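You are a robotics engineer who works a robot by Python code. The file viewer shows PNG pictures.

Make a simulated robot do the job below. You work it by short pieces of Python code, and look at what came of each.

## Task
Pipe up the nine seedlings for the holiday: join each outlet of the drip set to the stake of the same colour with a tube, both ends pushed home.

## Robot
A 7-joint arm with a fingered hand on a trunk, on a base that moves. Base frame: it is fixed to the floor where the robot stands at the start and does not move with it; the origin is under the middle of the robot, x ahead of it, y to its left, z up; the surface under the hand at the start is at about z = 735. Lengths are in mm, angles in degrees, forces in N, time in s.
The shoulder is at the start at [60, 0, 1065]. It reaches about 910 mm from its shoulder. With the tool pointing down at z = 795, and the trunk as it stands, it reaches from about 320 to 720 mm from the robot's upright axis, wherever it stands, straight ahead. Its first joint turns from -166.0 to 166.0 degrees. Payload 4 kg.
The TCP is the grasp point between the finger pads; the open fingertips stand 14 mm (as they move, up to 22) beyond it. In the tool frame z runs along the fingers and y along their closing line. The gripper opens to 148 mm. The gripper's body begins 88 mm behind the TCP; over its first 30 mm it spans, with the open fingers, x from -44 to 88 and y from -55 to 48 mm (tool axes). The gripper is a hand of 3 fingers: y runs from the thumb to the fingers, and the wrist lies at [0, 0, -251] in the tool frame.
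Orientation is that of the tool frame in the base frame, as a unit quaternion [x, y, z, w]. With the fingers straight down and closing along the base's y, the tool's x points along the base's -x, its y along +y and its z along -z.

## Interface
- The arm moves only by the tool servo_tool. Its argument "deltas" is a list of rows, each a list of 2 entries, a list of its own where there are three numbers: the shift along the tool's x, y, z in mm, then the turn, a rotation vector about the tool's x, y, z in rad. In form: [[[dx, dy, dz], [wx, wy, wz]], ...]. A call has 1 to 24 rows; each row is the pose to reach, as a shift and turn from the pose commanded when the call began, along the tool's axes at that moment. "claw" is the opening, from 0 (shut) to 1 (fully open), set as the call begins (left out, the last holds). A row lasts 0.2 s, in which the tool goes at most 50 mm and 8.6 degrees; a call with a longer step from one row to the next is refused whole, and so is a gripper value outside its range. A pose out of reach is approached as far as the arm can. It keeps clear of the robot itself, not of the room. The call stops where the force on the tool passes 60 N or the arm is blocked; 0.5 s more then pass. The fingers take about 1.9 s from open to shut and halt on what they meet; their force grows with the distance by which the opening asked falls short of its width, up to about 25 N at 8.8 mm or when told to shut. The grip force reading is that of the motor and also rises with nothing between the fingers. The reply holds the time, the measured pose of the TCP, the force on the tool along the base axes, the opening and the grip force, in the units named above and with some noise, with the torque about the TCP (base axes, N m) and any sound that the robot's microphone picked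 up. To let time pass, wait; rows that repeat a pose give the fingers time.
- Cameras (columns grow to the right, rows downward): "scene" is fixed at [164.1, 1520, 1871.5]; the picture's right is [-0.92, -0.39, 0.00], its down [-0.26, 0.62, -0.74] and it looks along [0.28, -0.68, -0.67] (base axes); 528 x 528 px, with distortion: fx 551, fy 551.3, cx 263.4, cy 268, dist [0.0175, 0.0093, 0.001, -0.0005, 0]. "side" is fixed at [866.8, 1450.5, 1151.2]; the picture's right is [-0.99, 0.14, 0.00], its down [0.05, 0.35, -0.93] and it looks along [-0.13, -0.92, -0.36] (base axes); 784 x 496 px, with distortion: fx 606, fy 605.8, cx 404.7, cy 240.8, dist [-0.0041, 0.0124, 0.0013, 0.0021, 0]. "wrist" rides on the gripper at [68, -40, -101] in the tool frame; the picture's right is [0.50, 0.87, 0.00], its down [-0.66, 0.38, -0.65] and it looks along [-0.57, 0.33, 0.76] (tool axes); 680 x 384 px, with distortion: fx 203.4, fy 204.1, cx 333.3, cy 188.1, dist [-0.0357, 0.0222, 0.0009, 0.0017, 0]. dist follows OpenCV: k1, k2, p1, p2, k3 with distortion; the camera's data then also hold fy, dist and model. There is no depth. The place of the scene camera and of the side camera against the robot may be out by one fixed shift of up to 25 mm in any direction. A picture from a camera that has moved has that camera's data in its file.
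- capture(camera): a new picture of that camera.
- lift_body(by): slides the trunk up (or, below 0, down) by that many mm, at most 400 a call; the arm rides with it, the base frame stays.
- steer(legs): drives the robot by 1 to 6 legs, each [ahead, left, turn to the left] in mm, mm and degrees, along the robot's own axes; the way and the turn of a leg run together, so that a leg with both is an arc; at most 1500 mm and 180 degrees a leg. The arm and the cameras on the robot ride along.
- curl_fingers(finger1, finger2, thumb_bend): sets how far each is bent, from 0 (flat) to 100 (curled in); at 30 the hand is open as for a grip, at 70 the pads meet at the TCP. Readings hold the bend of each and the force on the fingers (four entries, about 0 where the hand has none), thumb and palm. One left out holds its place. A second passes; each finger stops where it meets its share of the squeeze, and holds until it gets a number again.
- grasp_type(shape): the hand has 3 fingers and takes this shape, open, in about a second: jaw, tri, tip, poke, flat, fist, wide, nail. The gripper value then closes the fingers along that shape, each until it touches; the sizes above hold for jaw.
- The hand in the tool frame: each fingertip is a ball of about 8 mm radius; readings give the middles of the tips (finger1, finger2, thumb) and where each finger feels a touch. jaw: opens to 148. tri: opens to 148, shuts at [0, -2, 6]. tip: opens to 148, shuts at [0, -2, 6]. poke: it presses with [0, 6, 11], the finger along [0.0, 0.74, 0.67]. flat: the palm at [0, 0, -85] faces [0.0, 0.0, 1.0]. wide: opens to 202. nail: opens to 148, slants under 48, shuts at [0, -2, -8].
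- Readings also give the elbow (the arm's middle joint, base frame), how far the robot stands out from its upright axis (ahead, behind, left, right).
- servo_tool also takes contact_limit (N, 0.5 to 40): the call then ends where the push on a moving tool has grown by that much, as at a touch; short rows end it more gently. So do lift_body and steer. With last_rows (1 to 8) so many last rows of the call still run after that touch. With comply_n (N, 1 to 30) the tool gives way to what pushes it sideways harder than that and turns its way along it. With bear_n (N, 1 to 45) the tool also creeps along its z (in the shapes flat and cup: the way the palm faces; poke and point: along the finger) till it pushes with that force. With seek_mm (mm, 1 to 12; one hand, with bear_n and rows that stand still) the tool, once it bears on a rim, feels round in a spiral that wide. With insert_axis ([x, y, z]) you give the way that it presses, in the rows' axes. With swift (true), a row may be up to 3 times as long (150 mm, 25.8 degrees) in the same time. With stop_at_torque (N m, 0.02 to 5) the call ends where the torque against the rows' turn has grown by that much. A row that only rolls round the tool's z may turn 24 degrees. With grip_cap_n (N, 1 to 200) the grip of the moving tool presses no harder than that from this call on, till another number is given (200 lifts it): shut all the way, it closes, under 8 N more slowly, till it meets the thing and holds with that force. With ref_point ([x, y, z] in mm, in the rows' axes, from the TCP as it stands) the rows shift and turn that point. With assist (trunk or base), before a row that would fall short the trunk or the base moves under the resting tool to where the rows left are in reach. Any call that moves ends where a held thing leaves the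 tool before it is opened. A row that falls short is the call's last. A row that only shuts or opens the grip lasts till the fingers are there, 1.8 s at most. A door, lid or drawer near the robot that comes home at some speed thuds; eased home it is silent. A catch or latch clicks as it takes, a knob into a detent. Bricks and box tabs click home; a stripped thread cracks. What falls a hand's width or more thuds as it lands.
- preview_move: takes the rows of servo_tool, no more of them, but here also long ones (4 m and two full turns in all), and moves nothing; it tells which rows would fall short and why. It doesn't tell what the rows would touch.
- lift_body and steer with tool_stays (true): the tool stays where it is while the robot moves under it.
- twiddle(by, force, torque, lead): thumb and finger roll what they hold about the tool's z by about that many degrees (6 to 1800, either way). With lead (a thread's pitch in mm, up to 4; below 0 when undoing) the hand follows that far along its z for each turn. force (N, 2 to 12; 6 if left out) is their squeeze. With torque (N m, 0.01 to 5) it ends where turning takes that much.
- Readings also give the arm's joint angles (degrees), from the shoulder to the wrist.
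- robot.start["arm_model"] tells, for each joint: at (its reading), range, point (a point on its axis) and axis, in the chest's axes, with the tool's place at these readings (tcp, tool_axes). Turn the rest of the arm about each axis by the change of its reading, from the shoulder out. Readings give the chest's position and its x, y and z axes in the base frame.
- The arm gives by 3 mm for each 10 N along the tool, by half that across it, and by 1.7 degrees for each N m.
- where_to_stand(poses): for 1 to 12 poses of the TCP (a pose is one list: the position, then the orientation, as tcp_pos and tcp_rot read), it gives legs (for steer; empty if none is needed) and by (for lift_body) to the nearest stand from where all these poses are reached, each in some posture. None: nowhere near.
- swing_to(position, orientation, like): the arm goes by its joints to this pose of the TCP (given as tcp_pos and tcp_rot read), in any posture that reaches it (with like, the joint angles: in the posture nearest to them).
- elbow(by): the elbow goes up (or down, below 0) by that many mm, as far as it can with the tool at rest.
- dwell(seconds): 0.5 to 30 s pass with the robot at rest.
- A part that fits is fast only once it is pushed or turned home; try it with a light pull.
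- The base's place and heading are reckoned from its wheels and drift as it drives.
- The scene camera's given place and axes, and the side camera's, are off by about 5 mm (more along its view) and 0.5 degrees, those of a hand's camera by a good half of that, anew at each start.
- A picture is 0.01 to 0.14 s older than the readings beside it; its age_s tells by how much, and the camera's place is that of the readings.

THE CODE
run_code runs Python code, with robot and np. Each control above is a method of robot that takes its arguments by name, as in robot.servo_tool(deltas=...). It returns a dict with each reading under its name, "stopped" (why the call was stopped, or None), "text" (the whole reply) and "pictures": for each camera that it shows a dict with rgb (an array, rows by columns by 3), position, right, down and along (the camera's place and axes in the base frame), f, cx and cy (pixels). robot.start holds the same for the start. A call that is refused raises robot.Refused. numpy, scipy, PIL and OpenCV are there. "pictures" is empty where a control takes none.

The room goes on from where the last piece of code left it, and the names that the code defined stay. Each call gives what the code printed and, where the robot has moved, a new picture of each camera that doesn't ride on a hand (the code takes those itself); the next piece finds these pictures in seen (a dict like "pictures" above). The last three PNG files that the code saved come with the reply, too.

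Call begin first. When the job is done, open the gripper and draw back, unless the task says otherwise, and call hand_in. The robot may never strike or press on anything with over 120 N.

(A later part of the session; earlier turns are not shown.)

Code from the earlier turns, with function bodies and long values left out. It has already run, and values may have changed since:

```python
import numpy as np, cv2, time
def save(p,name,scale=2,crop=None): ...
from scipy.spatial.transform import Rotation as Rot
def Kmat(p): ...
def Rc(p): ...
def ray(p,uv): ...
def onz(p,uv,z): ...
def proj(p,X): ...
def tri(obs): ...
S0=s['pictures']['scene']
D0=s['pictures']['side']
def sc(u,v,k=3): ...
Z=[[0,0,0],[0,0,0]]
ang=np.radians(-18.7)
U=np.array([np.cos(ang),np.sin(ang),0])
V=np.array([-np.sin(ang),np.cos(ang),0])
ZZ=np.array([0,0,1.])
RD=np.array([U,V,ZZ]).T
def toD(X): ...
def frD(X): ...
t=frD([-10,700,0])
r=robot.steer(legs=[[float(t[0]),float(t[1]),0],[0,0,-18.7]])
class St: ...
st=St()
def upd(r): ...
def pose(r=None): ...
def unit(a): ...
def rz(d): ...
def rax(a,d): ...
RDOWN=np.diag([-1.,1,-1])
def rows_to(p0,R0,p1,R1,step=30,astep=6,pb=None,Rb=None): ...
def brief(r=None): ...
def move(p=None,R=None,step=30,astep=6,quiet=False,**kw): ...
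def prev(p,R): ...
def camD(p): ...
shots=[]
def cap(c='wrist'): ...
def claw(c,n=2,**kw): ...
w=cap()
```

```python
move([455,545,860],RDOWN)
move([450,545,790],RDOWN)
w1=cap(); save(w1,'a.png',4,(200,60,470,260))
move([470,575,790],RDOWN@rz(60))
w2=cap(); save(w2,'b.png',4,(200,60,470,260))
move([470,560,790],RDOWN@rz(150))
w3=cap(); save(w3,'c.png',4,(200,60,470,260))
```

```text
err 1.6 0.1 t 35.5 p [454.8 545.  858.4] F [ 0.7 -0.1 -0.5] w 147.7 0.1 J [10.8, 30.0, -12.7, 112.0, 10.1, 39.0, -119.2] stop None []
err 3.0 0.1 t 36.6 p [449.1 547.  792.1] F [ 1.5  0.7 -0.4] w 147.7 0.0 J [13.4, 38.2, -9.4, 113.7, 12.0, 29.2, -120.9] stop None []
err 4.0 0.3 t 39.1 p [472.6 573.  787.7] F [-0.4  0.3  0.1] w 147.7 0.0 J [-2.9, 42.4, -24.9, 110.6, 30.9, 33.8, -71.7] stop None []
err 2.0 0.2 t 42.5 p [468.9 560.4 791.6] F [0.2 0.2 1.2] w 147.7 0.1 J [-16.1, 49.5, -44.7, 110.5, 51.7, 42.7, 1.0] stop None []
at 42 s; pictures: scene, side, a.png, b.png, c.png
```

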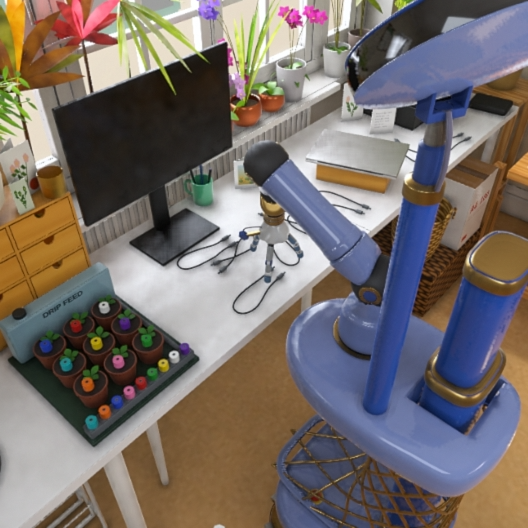

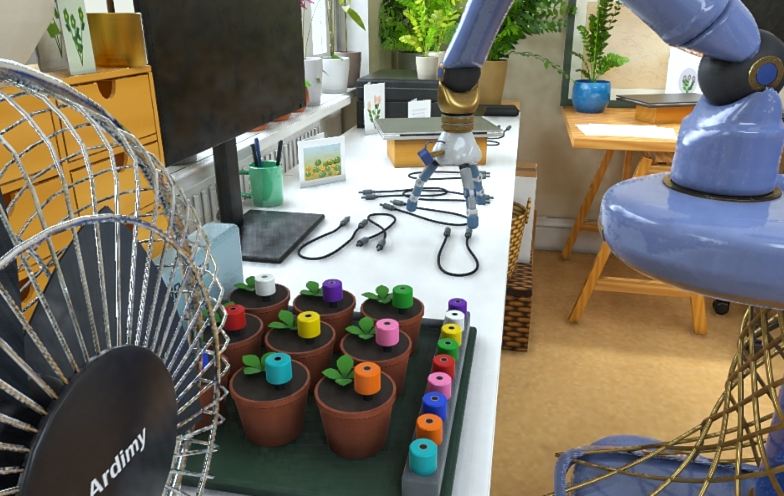

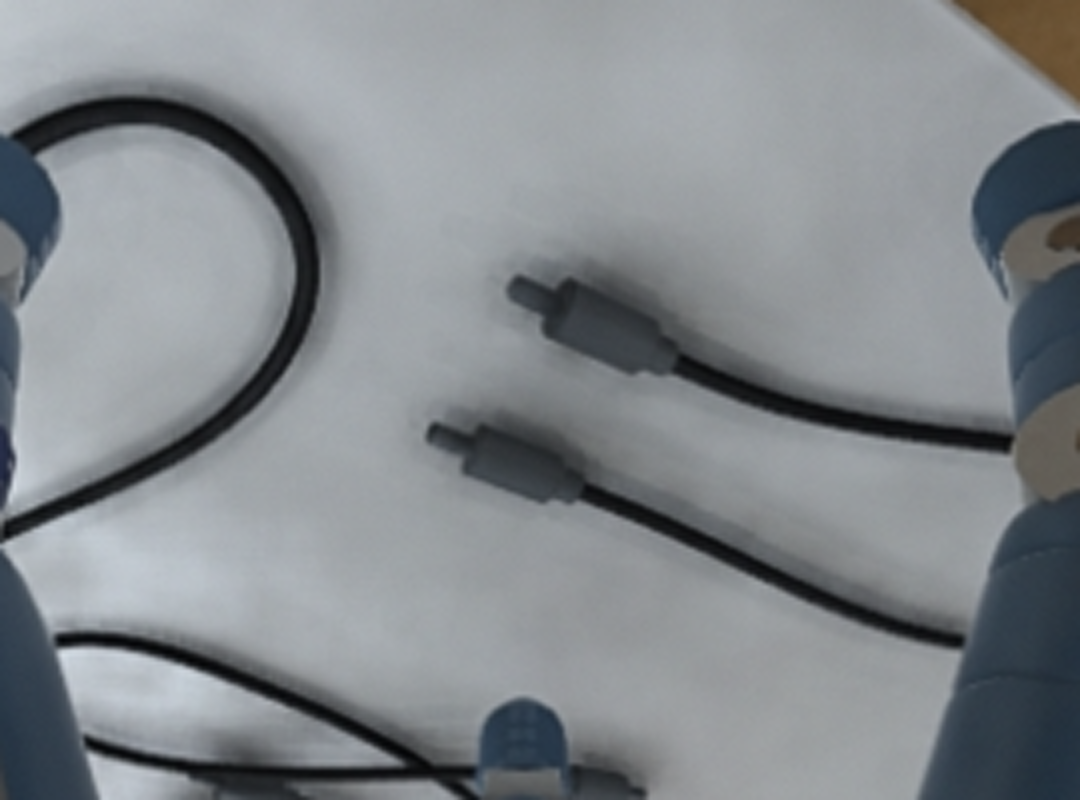

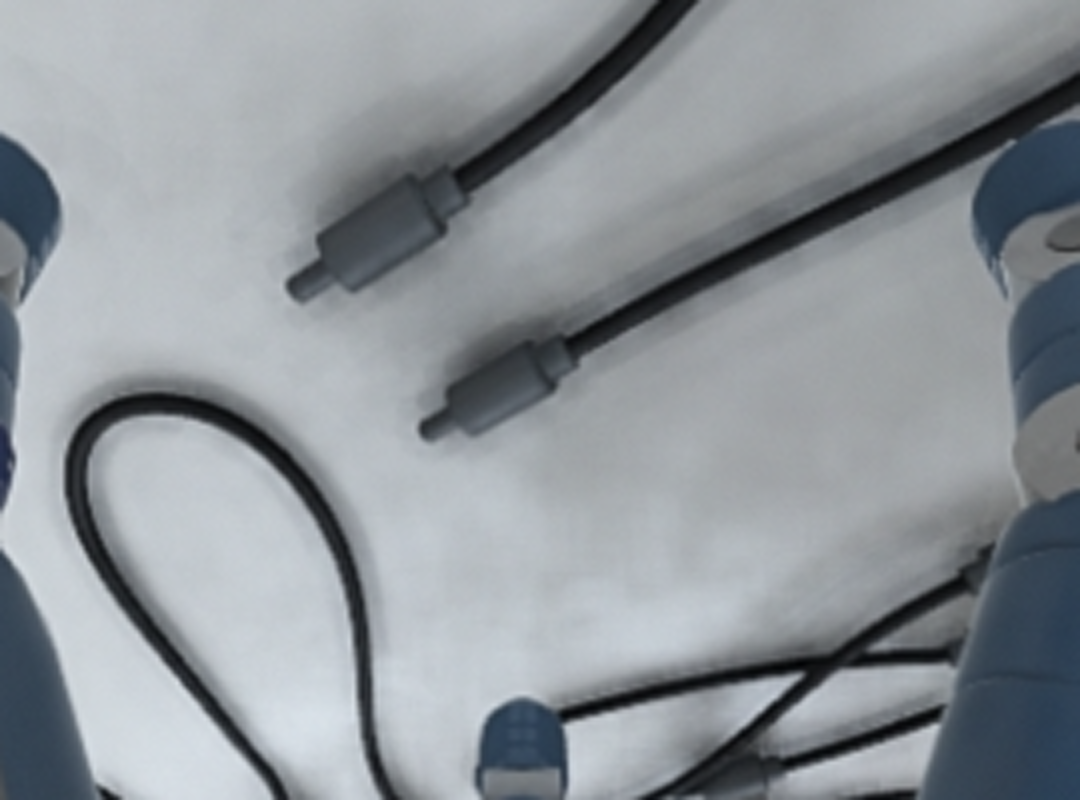

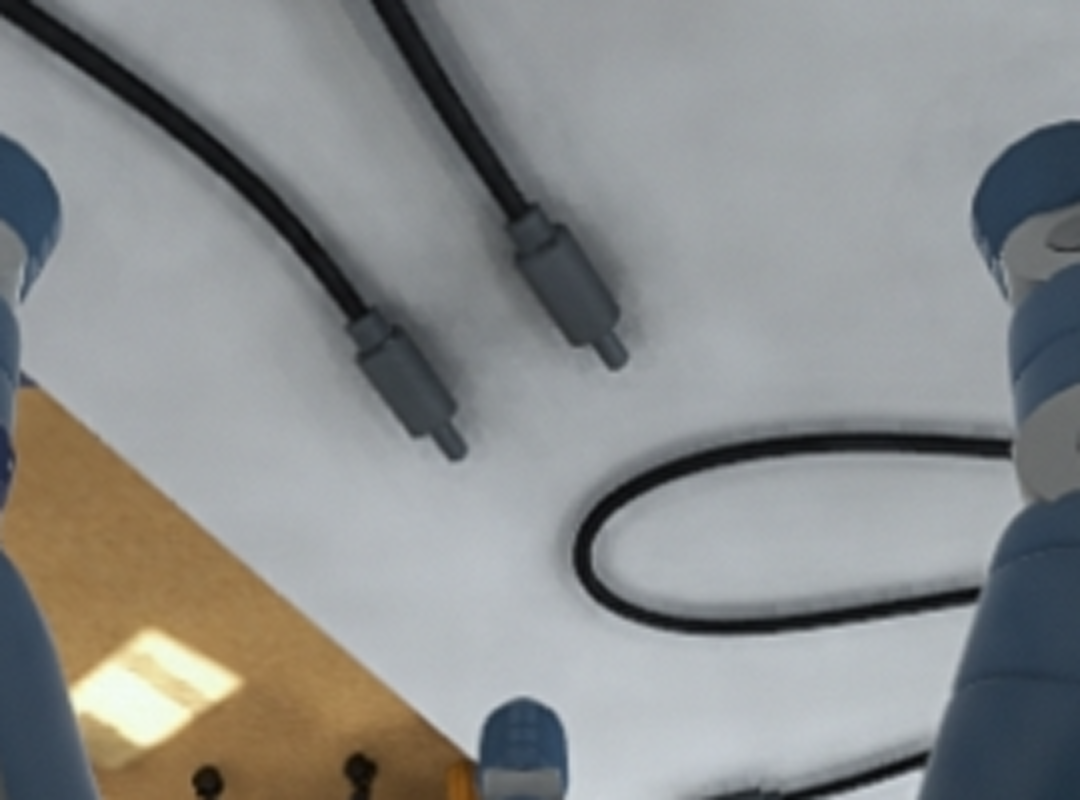

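```python
def cr(u,v,k=4,o=(200,60)): return ((u+.5)/k-.5+o[0],(v+.5)/k-.5+o[1])
A_tip=tri([(w1,cr(511,286)),(w2,cr(292,292)),(w3,cr(459,458))]);print(A_tip)
A_col=tri([(w1,cr(676,359)),(w2,cr(460,184)),(w3,cr(361,318))]);print(A_col)
B_tip=tri([(w1,cr(430,431)),(w2,cr(423,433)),(w3,cr(618,367))]);print(B_tip)
B_col=tri([(w1,cr(582,488)),(w2,cr(570,349)),(w3,cr(522,214))]);print(B_col)
print(np.linalg.norm(A_tip[0]-A_col[0]),np.linalg.norm(B_tip[0]-B_col[0]))
z=(A_tip[0][2]+A_col[0][2])/2
for a,b in [((318,240),(352,292)),((412,176),(445,230)),((335,266),(429,203)),((335,266),(292,292)),((429,203),(460,184)),((308,266),(322,290)),((448,168),(468,203))]:
    print(a,b,np.linalg.norm(onz(w2,cr(*a),z)-onz(w2,cr(*b),z)))
save(w2,'a.png',10,(260,90,360,180))
save(w3,'b.png',10,(275,95,375,185))
```

```text
(array([441.3, 539. , 744.8]), [array([ 3.3, -0.7]), array([ 1.4, -1.7]), array([3.8, 2.5])])
(array([441.3, 577.2, 740.7]), [array([1.3, 0.2]), array([ 1.8, -2.5]), array([3.3, 2.4])])
(array([482. , 540.4, 741.7]), [array([ 2.5, -0.7]), array([ 1.2, -1.6]), array([3.7, 2.8])])
(array([480.5, 578.6, 740.8]), [array([ 1.4, -0.1]), array([ 1.9, -2.1]), array([3.7, 3.2])])
38.38542280614915 38.25005561106901
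(318, 240) (352, 292) 11.457910075423225
(412, 176) (445, 230) 11.022585747237189
(335, 266) (429, 203) 22.222384672267772
(335, 266) (292, 292) 10.576066443224908
(429, 203) (460, 184) 6.677209740211408
(308, 266) (322, 290) 5.221876558099648
(448, 168) (468, 203) 6.924027317150138
at 42 s; pictures: a.png, b.png
```

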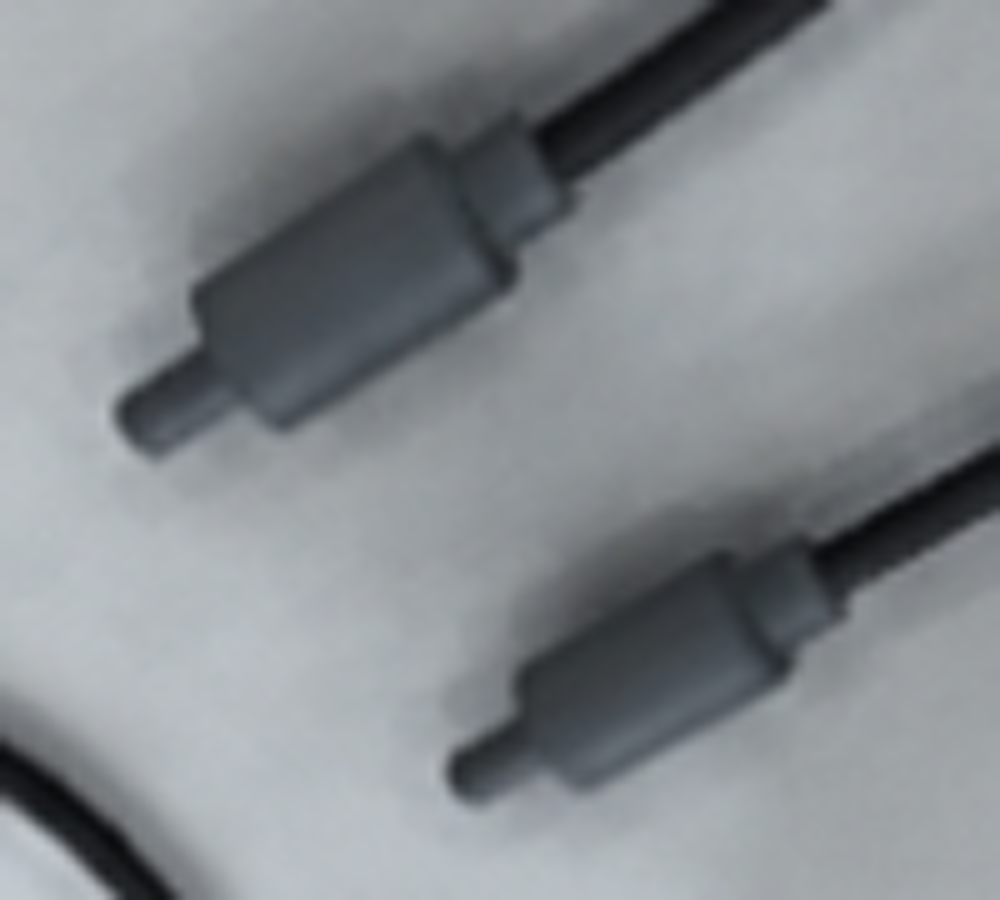

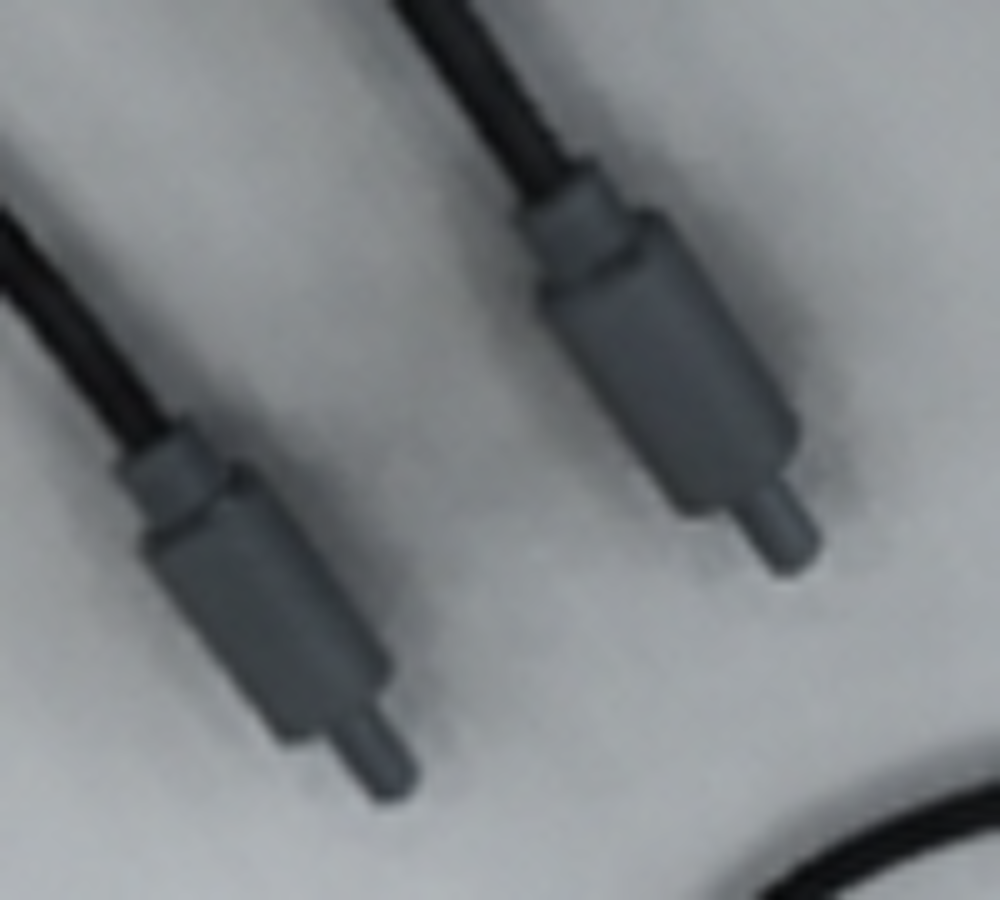

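```python
move([470,560,960])
for i in range(2): upd(robot.dwell(seconds=0.5)); brief()
move([470,560,960]); move([470,560,960])
move([430,800,1000],RDOWN@rz(60))
upd(robot.dwell(seconds=0.5)); brief()
move([400,1000,1000],RDOWN@rz(-30+0))
w=cap(); save(w,'a.png',2)
move([430,1050,980],RDOWN@rz(30))
w=cap(); save(w,'b.png',2)
```

```text
err 1.2 0.2 t 44.2 p [470.4 559.  959.5] F [0.3 0.2 0.5] w 147.7 0.1 J [-27.3, 33.3, -61.2, 104.9, 33.0, 61.8, 14.1] stop None []
t 44.7 p [470.2 559.2 959.8] F [-0.1 -0.1 -0.3] w 147.7 0.2 J [-27.3, 33.4, -61.2, 104.8, 32.9, 61.9, 14.2] stop None []
t 45.2 p [470.2 559.2 959.7] F [ 0.1  0.1 -0.4] w 147.7 0.0 J [-27.3, 33.4, -61.2, 104.8, 32.9, 61.9, 14.2] stop None []
err 1.0 0.0 t 45.6 p [470.3 560.8 959.6] F [-0.2  0.3  0.2] w 147.7 0.0 J [-27.5, 33.4, -61.2, 104.9, 32.9, 61.8, 14.4] stop None []
err 1.5 0.0 t 46.0 p [469.1 558.9 960.2] F [-0.1  0.1  0.5] w 147.7 0.1 J [-27.3, 33.3, -61.2, 104.8, 32.9, 62.0, 14.2] stop None []
err 2.5 0.2 t 50.2 p [ 431.   802.2 1000.2] F [-0.   0.1 -0.3] w 147.7 0.0 J [-54.7, 13.7, -44.8, 111.3, 11.2, 59.5, -24.2] stop None []
t 50.7 p [430.6 802.2 999.7] F [ 0.1 -0.1 -0.1] w 147.7 0.1 J [-54.6, 13.8, -44.8, 111.2, 11.3, 59.5, -24.4] stop None []
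err 2.7 0.6 t 54.3 p [ 401.  1001.7 1001.8] F [ 0.4  0.6 -0.5] w 147.7 0.1 J [-58.9, 22.4, -22.8, 95.9, 9.1, 63.4, -86.3] stop None []
err 4.1 0.6 t 56.9 p [ 428.  1046.5  979.5] F [ 0.1  0.3 -0.5] w 147.7 0.0 J [-64.1, 34.7, -32.4, 83.9, 19.7, 67.4, -30.4] stop None []
at 57 s; pictures: scene, side, a.png, b.png
```

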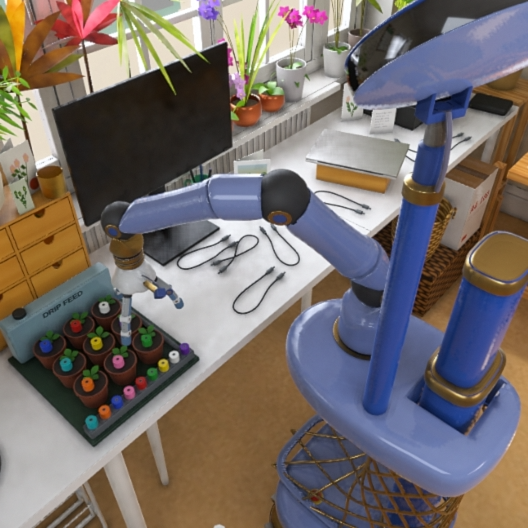

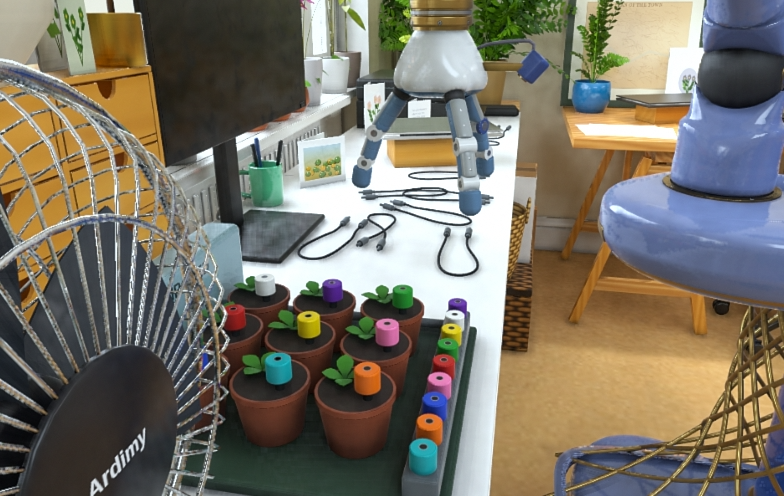

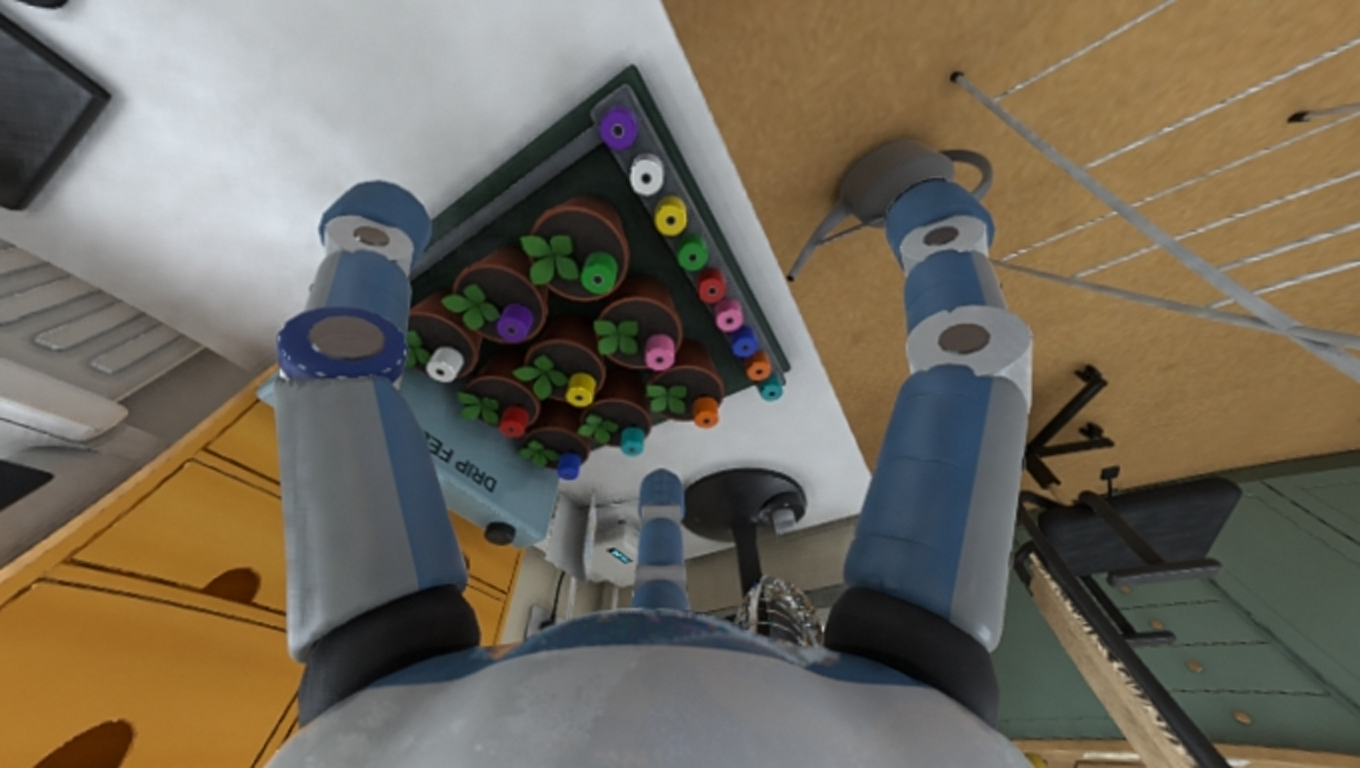

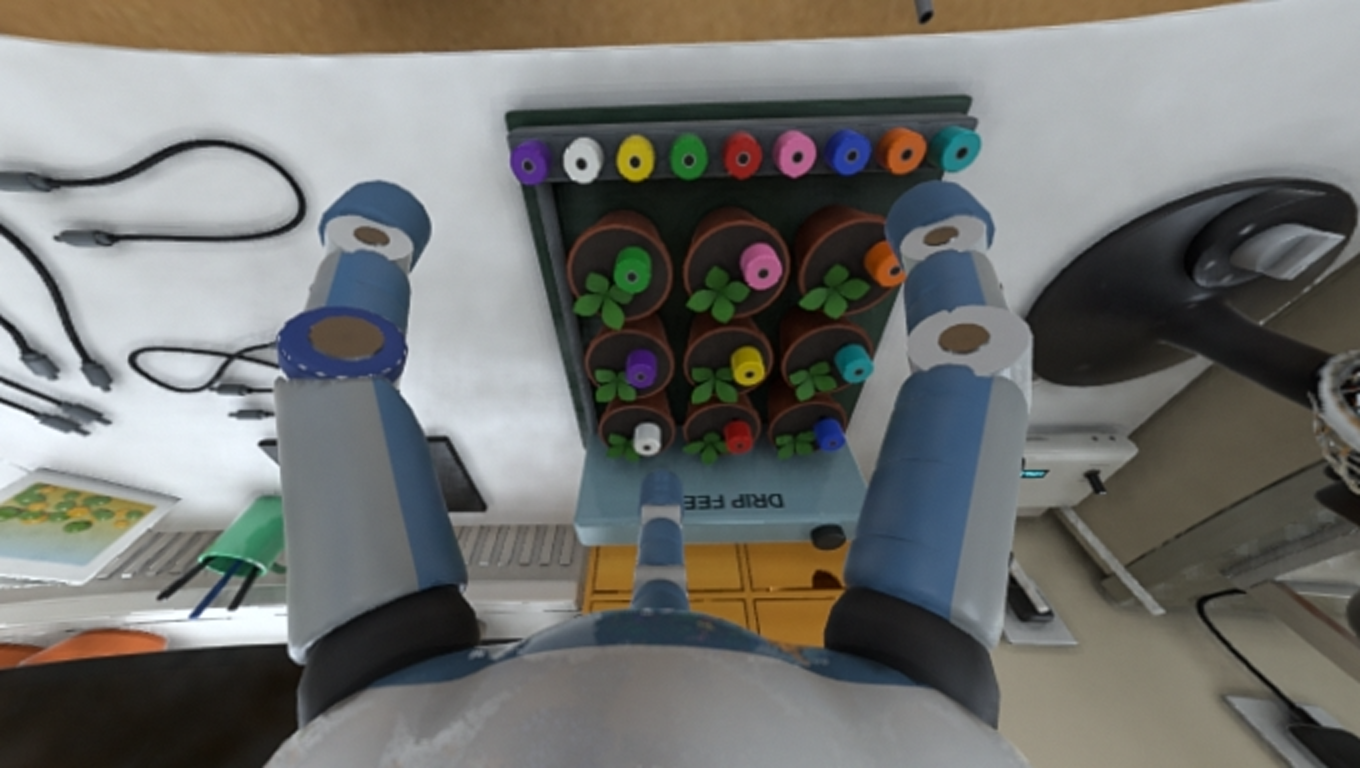

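```python
wa,wb=shots[-2],shots[-1]
print('rack foot',onz(wa,sc(955,77,2),0),onz(wa,sc(1295,117,2),0),'can',onz(wa,sc(880,180,2),80),onz(wa,sc(790,278,2),250))
print('fan base',[onz(wb,sc(*uv,2),740) for uv in[(1028,330),(1070,385),(1200,195),(1300,180)]])
ON=['purple','white','yellow','green','red','pink','blue','orange','cyan']
pa=dict(o_purple=(618,130),o_white=(646,178),o_yellow=(671,220),o_green=(692,257),o_red=(712,289),o_pink=(729,319),o_blue=(744,345),o_orange=(758,369),o_cyan=(771,391),s_green=(597,280),s_purple=(512,331),s_white=(440,371),s_pink=(660,359),s_yellow=(579,396),s_red=(512,428),s_orange=(706,419),s_cyan=(631,447),s_blue=(567,472))
pb=dict(o_purple=(528,165),o_white=(581,163),o_yellow=(634,162),o_green=(688,160),o_red=(743,158),o_pink=(797,157),o_blue=(852,155),o_orange=(906,154),o_cyan=(961,152),s_green=(631,276),s_purple=(640,376),s_white=(647,446),s_pink=(763,272),s_yellow=(749,373),s_red=(739,444),s_orange=(895,269),s_cyan=(858,370),s_blue=(832,442))
H={}
for k in pa:
    H[k],e=tri([(wa,sc(*pa[k],2)),(wb,sc(*pb[k],2))]); print(k,H[k],e)
cal=[wa,wb]
for p,yaw,tl in [([450,1080,910],30,0),([520,1080,905],30,0),([480,1000,905],-20,0),([500,1060,905],90,0),([460,1100,910],140,0),([470,1050,915],190,0),([480,1040,930],250,0)]:
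    if not move(p,RDOWN@rz(yaw),quiet=True): break
    upd(robot.dwell(seconds=0.5)); cal.append(cap())
brief()
save(np.vstack([np.hstack([cal[i]['rgb'],cal[i+1]['rgb']]) for i in range(1,len(cal)-1,2)]),'a.png',1)
```

```text
rack foot [-139.4 1309.1    0. ] [-742.2 1772.9    0. ] can [  66.9 1409.3   80. ] [ 338.8 1446.6  250. ]
fan base [array([ 581.8, 1412.1,  740. ]), array([ 656.7, 1501.5,  740. ]), array([ 456.1, 1468.1,  740. ]), array([ 450. , 1524.8,  740. ])]
o_purple [416.3 957.8 793.3] [array([ 0.8, -0.7]), array([0.3, 1.2])]
o_white [415.6 992.5 793.6] [array([ 0.8, -0.7]), array([0.2, 1.3])]
o_yellow [ 414.8 1026.9  794.9] [array([ 0.6, -0.5]), array([0.1, 1. ])]
o_green [ 414.7 1061.6  793. ] [array([ 0.7, -0.5]), array([0.1, 1.2])]
o_red [ 414.2 1097.5  789.1] [array([ 0.5, -0.4]), array([0. , 0.8])]
o_pink [ 413.9 1132.7  788.6] [array([ 0.5, -0.3]), array([-0. ,  0.9])]
o_blue [ 414.2 1170.7  782.8] [array([ 0.5, -0.4]), array([-0.1,  1. ])]
o_orange [ 413.9 1207.3  781.1] [array([ 0.4, -0.3]), array([-0.1,  0.8])]
o_cyan [ 413.3 1244.3  779.6] [array([ 0.4, -0.3]), array([-0.1,  0.8])]
s_green [ 473.6 1024.3  837.8] [array([ 0.8, -0.8]), array([0.2, 1.3])]
s_purple [ 557.1 1026.   839.4] [array([ 0.6, -0.8]), array([0.2, 1. ])]
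s_white [ 646.4 1027.7  834.2] [array([ 0.5, -0.6]), array([0.1, 0.7])]
s_pink [ 472.3 1110.4  835. ] [array([ 0.5, -0.5]), array([0.1, 0.9])]
s_yellow [ 559.2 1112.1  833.4] [array([ 0.3, -0.5]), array([0.1, 0.6])]
s_red [ 642.4 1112.7  835.5] [array([ 0.2, -0.4]), array([0.1, 0.5])]
s_orange [ 473.2 1200.   829.2] [array([ 0.4, -0.4]), array([0.1, 0.8])]
s_cyan [ 561.9 1202.1  827. ] [array([ 0.2, -0.3]), array([0.1, 0.5])]
s_blue [ 647.6 1202.1  829. ] [array([ 0.1, -0.2]), array([0.1, 0.2])]
err 3.8 0.2 t 57.8 p [ 453.  1081.1  908. ] F [ 0.   0.2 -0.3] w 147.7 0.0 J [-62.0, 45.9, -30.3, 77.7, 24.0, 62.7, -31.3] stop None []
err 4.0 0.3 t 62.1 p [ 476.8 1001.1  907.2] F [-0.3 -0.1  0.9] w 147.7 0.1 J [-48.1, 38.8, -19.0, 86.7, 14.2, 57.0, -84.1] stop None []
t 75.7 p [ 478.6 1039.3  928.4] F [ 0.1 -0.4  0.1] w 147.7 0.1 J [-75.3, 60.8, -71.0, 78.2, 56.9, 79.8, 165.6] stop None []
at 76 s; pictures: scene, side, a.png
```

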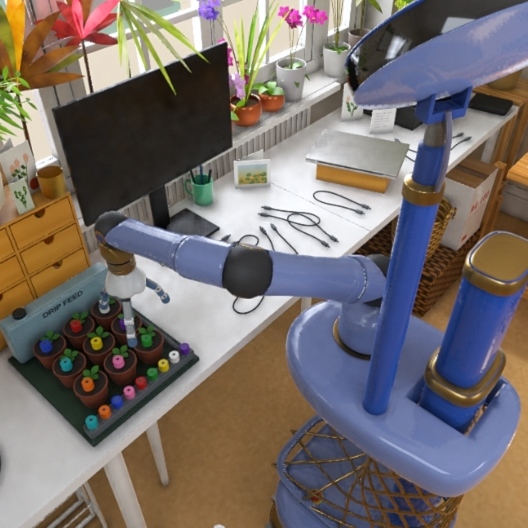

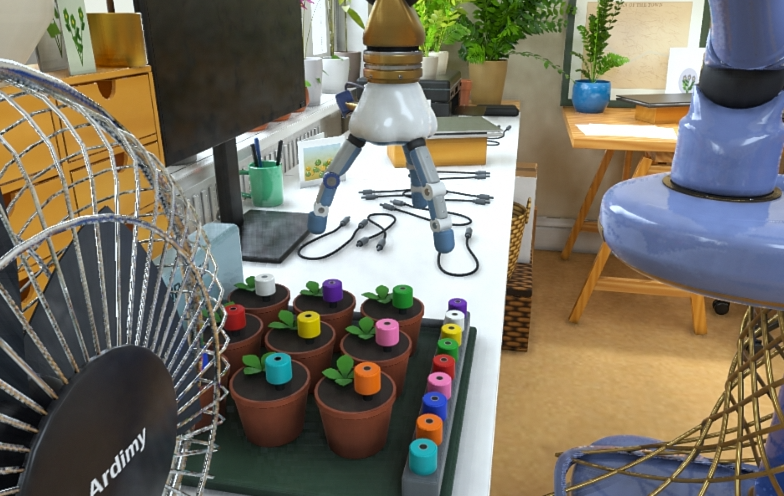

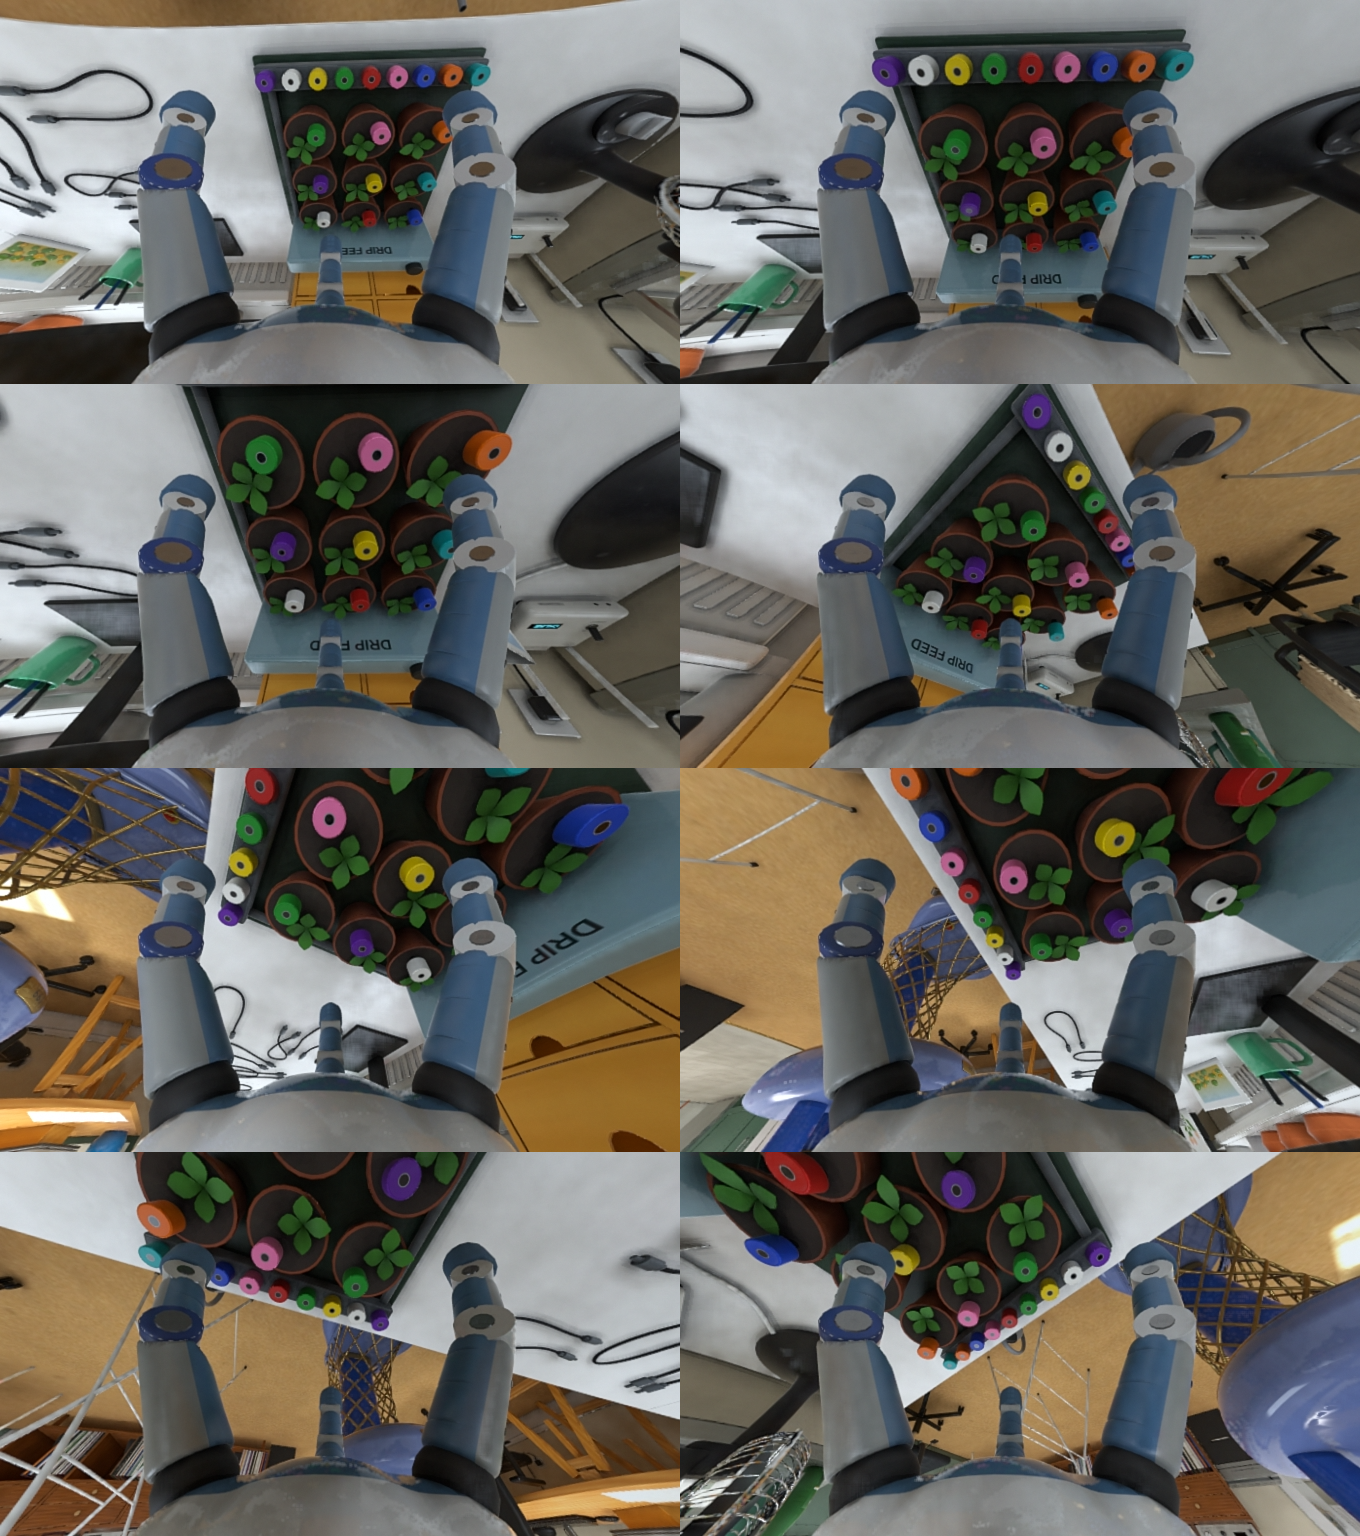

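```python
from scipy.optimize import least_squares
from scipy import ndimage as ndi
HE=np.zeros(6)
def fixcam(q,he=None):
    he=HE if he is None else he
    if q.get('name')!='wrist': return q
    R=Rc(q); o=dict(q)
    o['position']=q['position']+R.T@he[:3]
    R2=Rot.from_rotvec(he[3:]).as_matrix()@R
    o['right'],o['down'],o['along']=R2
    o['name']='wristfix'
    return o
def ortho(q,c,half=16,res=0.25,ex=(1,0,0),ey=(0,1,0),half2=None):
    g=np.arange(-half,half+1e-6,res); g2=g if half2 is None else np.arange(-half2,half2+1e-6,res)
    a,b=np.meshgrid(g,g2)
    P=np.array(c,float)+a[...,None]*np.array(ex,float)+b[...,None]*np.array(ey,float)
    uv=proj(q,P.reshape(-1,3)).reshape(a.shape+(2,)).astype(np.float32)
    dep=((P-q['position'])@np.array(q['along']))
    uv[dep<5]=-100
    return cv2.remap(np.ascontiguousarray(q['rgb']),uv[...,0],uv[...,1],cv2.INTER_CUBIC),P
yy,xx=np.mgrid[-40:41,-40:41]*0.25; rr=np.hypot(xx,yy)
kin=(rr<=3.6).astype(np.float32); kin/=kin.sum()
kout=((rr>=5.2)&(rr<=9.5)).astype(np.float32); kout/=kout.sum()
def findhole(q,c,name,rad=6):
    im,P=ortho(q,c,half=rad+10)
    f=im.astype(np.float32)
    if 'white' in name: g=f.mean(2)
    else: g=f.max(2)-f.min(2)
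    mi=cv2.filter2D(g,-1,kin); mo=cv2.filter2D(g,-1,kout); so=np.sqrt(np.maximum(cv2.filter2D(g*g,-1,kout)-mo*mo,0))
    scv=(mo-mi-0.7*so)/(mo+15)
    scv=scv[40:-40,40:-40]; Pp=P[40:-40,40:-40]
    i,j=np.unravel_index(np.argmax(scv),scv.shape)
    edge=min(i,j,scv.shape[0]-1-i,scv.shape[1]-1-j)<2
    return Pp[i,j],(0 if edge else scv[i,j]),im
for k in H:
    H[k][2]=793.5 if k[0]=='o' else 838.5
    H[k]=onz(wb,sc(*pb[k],2),H[k][2])
def detect(cams,rad=7,thr=0.3):
    obs=[];tiles=[]
    for i,q0 in enumerate(cams):
        q=fixcam(q0); row=[]
        for k in H:
            X,s_,im=findhole(q,H[k],k,rad)
            uv=proj(q,X); ok=s_>thr and 5<uv[0]<675 and 5<uv[1]<380
            im=im.copy(); c=((X-H[k])[:2]/0.25+im.shape[0]//2).astype(int)
            cv2.circle(im,(int(c[0]),int(c[1])),18,(0,255,0) if ok else (255,0,0),1)
            row.append(cv2.resize(im,(84,84),interpolation=cv2.INTER_AREA))
            if ok: obs.append((i,k,uv))
        tiles.append(np.hstack(row))
    return obs,np.vstack(tiles)
def ba(cams,obs,fit_he=True):
    keys=list(H)
    def res(x):
        he=x[:6] if fit_he else HE
        cs=[fixcam(q,he) for q in cams]; out=[]
        Xs=x[6:].reshape(-1,3)
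        for i,c in enumerate(cs):
            oo=[(keys.index(k),uv) for j,k,uv in obs if j==i]
            if oo: out.append((proj(c,Xs[[a for a,_ in oo]])-np.array([b for _,b in oo])).ravel())
        out.append(x[:3]*0.05); out.append(x[3:6]*20)
        return np.concatenate(out)
    x0=np.r_[HE,np.array([H[k] for k in keys]).ravel()]
    sol=least_squares(res,x0,loss='soft_l1',f_scale=0.5,x_scale=np.r_[1,1,1,.005,.005,.005,np.ones(len(keys)*3)])
    return sol.x[:6],{k:sol.x[6+3*i:9+3*i] for i,k in enumerate(keys)},sol.fun
for it in range(2):
    obs,til=detect(cal,7 if it==0 else 4)
    HE,H,f=ba(cal,obs)
    print(len(obs),HE[:3],np.degrees(HE[3:]).round(2).tolist(),np.median(abs(f)),np.sqrt(np.mean(f**2)))
for k in H: print(k,H[k])
save(til,'a.png',1)
```

```text
110 [  3.   11.9 -19. ] [0.32, 0.09, -0.36] 0.22351439301813514 0.4361369539503831
112 [  3.   11.3 -18.3] [0.31, 0.07, -0.35] 0.2434314784925391 0.4418731015590353
o_purple [413.3 959.7 812.6]
o_white [412.7 994.8 812.7]
o_yellow [ 412.3 1029.9  812.6]
o_green [ 411.8 1065.1  812.7]
o_red [ 411.3 1100.2  812.8]
o_pink [ 410.9 1135.2  813. ]
o_blue [ 410.4 1170.1  813.2]
o_orange [ 409.8 1204.3  814.1]
o_cyan [ 407.6 1234.4  821.4]
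s_green [ 471.5 1026.5  856.9]
s_purple [ 557.7 1027.8  856.9]
s_white [ 645.2 1028.6  856.3]
s_pink [ 470.3 1113.   856.6]
s_yellow [ 556.9 1114.4  856.7]
s_red [ 641.2 1114.1  857.9]
s_orange [ 469.2 1198.5  857.5]
s_cyan [ 555.1 1200.3  857.3]
s_blue [ 642.  1202.5  856.9]
at 76 s; pictures: a.png
```

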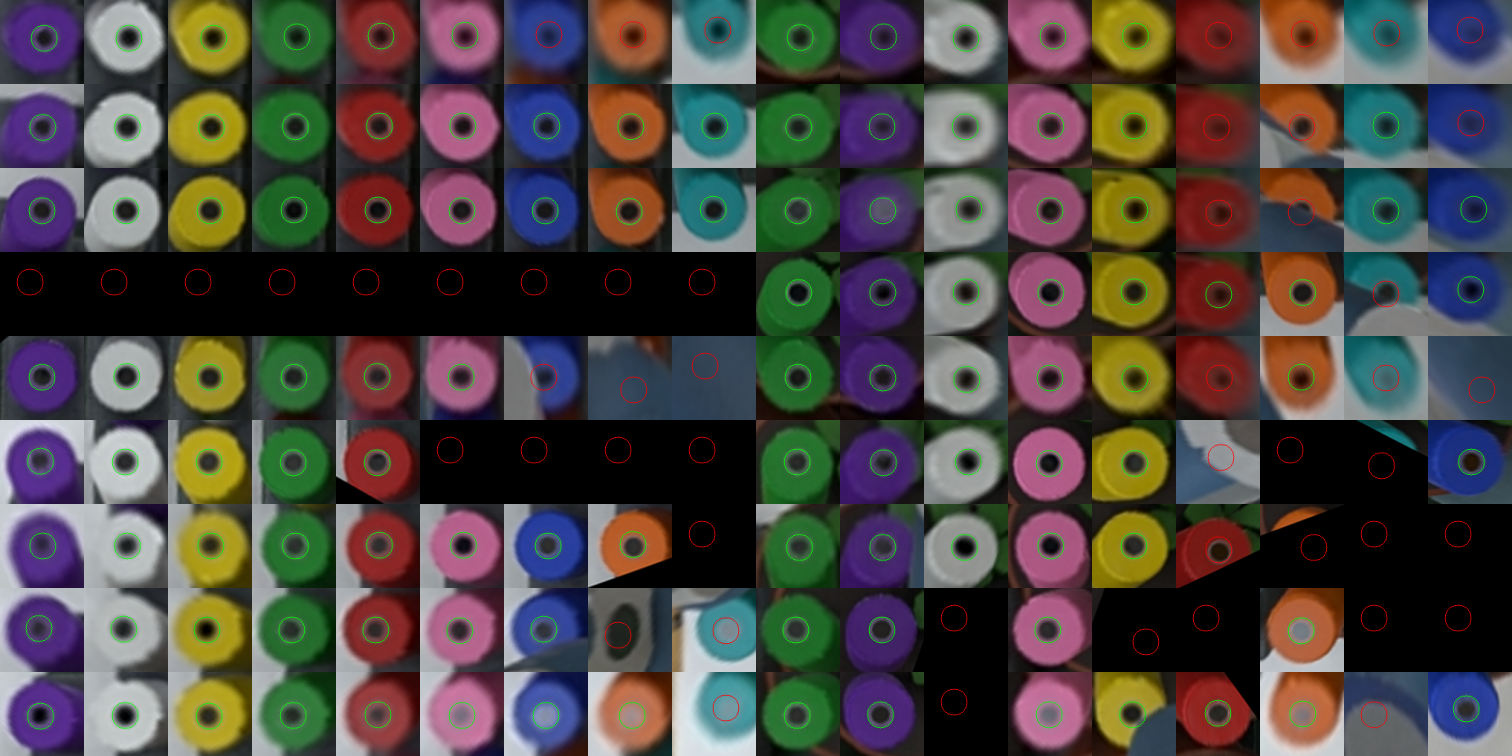

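```python
HE=np.zeros(6)
for k in H: H[k][2]=793.5 if k[0]=='o' else 838.5
H['o_cyan'][:2]=[409.5,1240]
move([470,1040,960],RDOWN@rz(140),quiet=True)
for p,R in [([450,1060,950],rax([1,0,0],35)@RDOWN@rz(120)),([440,1080,950],rax([0,1,0],-35)@RDOWN@rz(120)),([450,1100,950],rax([0,1,0],-30)@RDOWN@rz(30)),([470,1080,950],rax([1,0,0],35)@RDOWN@rz(30)),([470,1080,950],rax([1,0,0],30)@RDOWN@rz(-50)),([470,1090,960],rax([0,1,0],15)@RDOWN@rz(20))]:
    if not move(p,R,quiet=True): break
    upd(robot.dwell(seconds=0.5)); cal.append(cap())
brief()
for it in range(3):
    obs,til=detect(cal,7 if it==0 else 4)
    HE,H,f=ba(cal,obs)
    print(len(obs),HE[:3],np.degrees(HE[3:]).round(2).tolist(),np.median(abs(f)),np.sqrt(np.mean(f**2)))
for k in H: print(k,H[k])
save(til,'a.png',1)
```

```text
t 98.7 p [ 468.4 1088.   960.5] F [ 0.  -0.4 -0.3] w 147.7 0.0 J [-45.0, 55.3, -16.0, 46.7, 21.9, 91.9, -37.1] stop None []
184 [ 3.5 -0.3 -4.4] [0.13, 0.25, -0.48] 0.2654937114583973 0.6287693383324363
190 [ 3.5 -0.2 -4.3] [0.1, 0.24, -0.48] 0.2726502455830513 0.6453968346247305
190 [ 3.4 -0.2 -4.3] [0.11, 0.23, -0.47] 0.2940502072327007 0.652296867029811
o_purple [413.1 959.8 793.5]
o_white [412.6 995.  793.8]
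o_yellow [ 412.2 1030.1  793.6]
o_green [ 411.8 1065.4  793.7]
o_red [ 411.2 1100.5  793.5]
o_pink [ 411.  1135.5  793.7]
o_blue [ 410.6 1170.5  794. ]
o_orange [ 410.2 1204.9  794.6]
o_cyan [ 409.8 1241.   794.1]
s_green [ 471.4 1026.4  837.9]
s_purple [ 557.7 1027.6  838. ]
s_white [ 644.8 1028.3  837.6]
s_pink [ 470.5 1113.1  837.8]
s_yellow [ 557.1 1114.   837.6]
s_red [ 643.  1115.1  837.4]
s_orange [ 469.5 1199.3  838.1]
s_cyan [ 555.3 1199.6  838.6]
s_blue [ 642.7 1202.2  836.9]
at 99 s; pictures: scene, side, a.png
```

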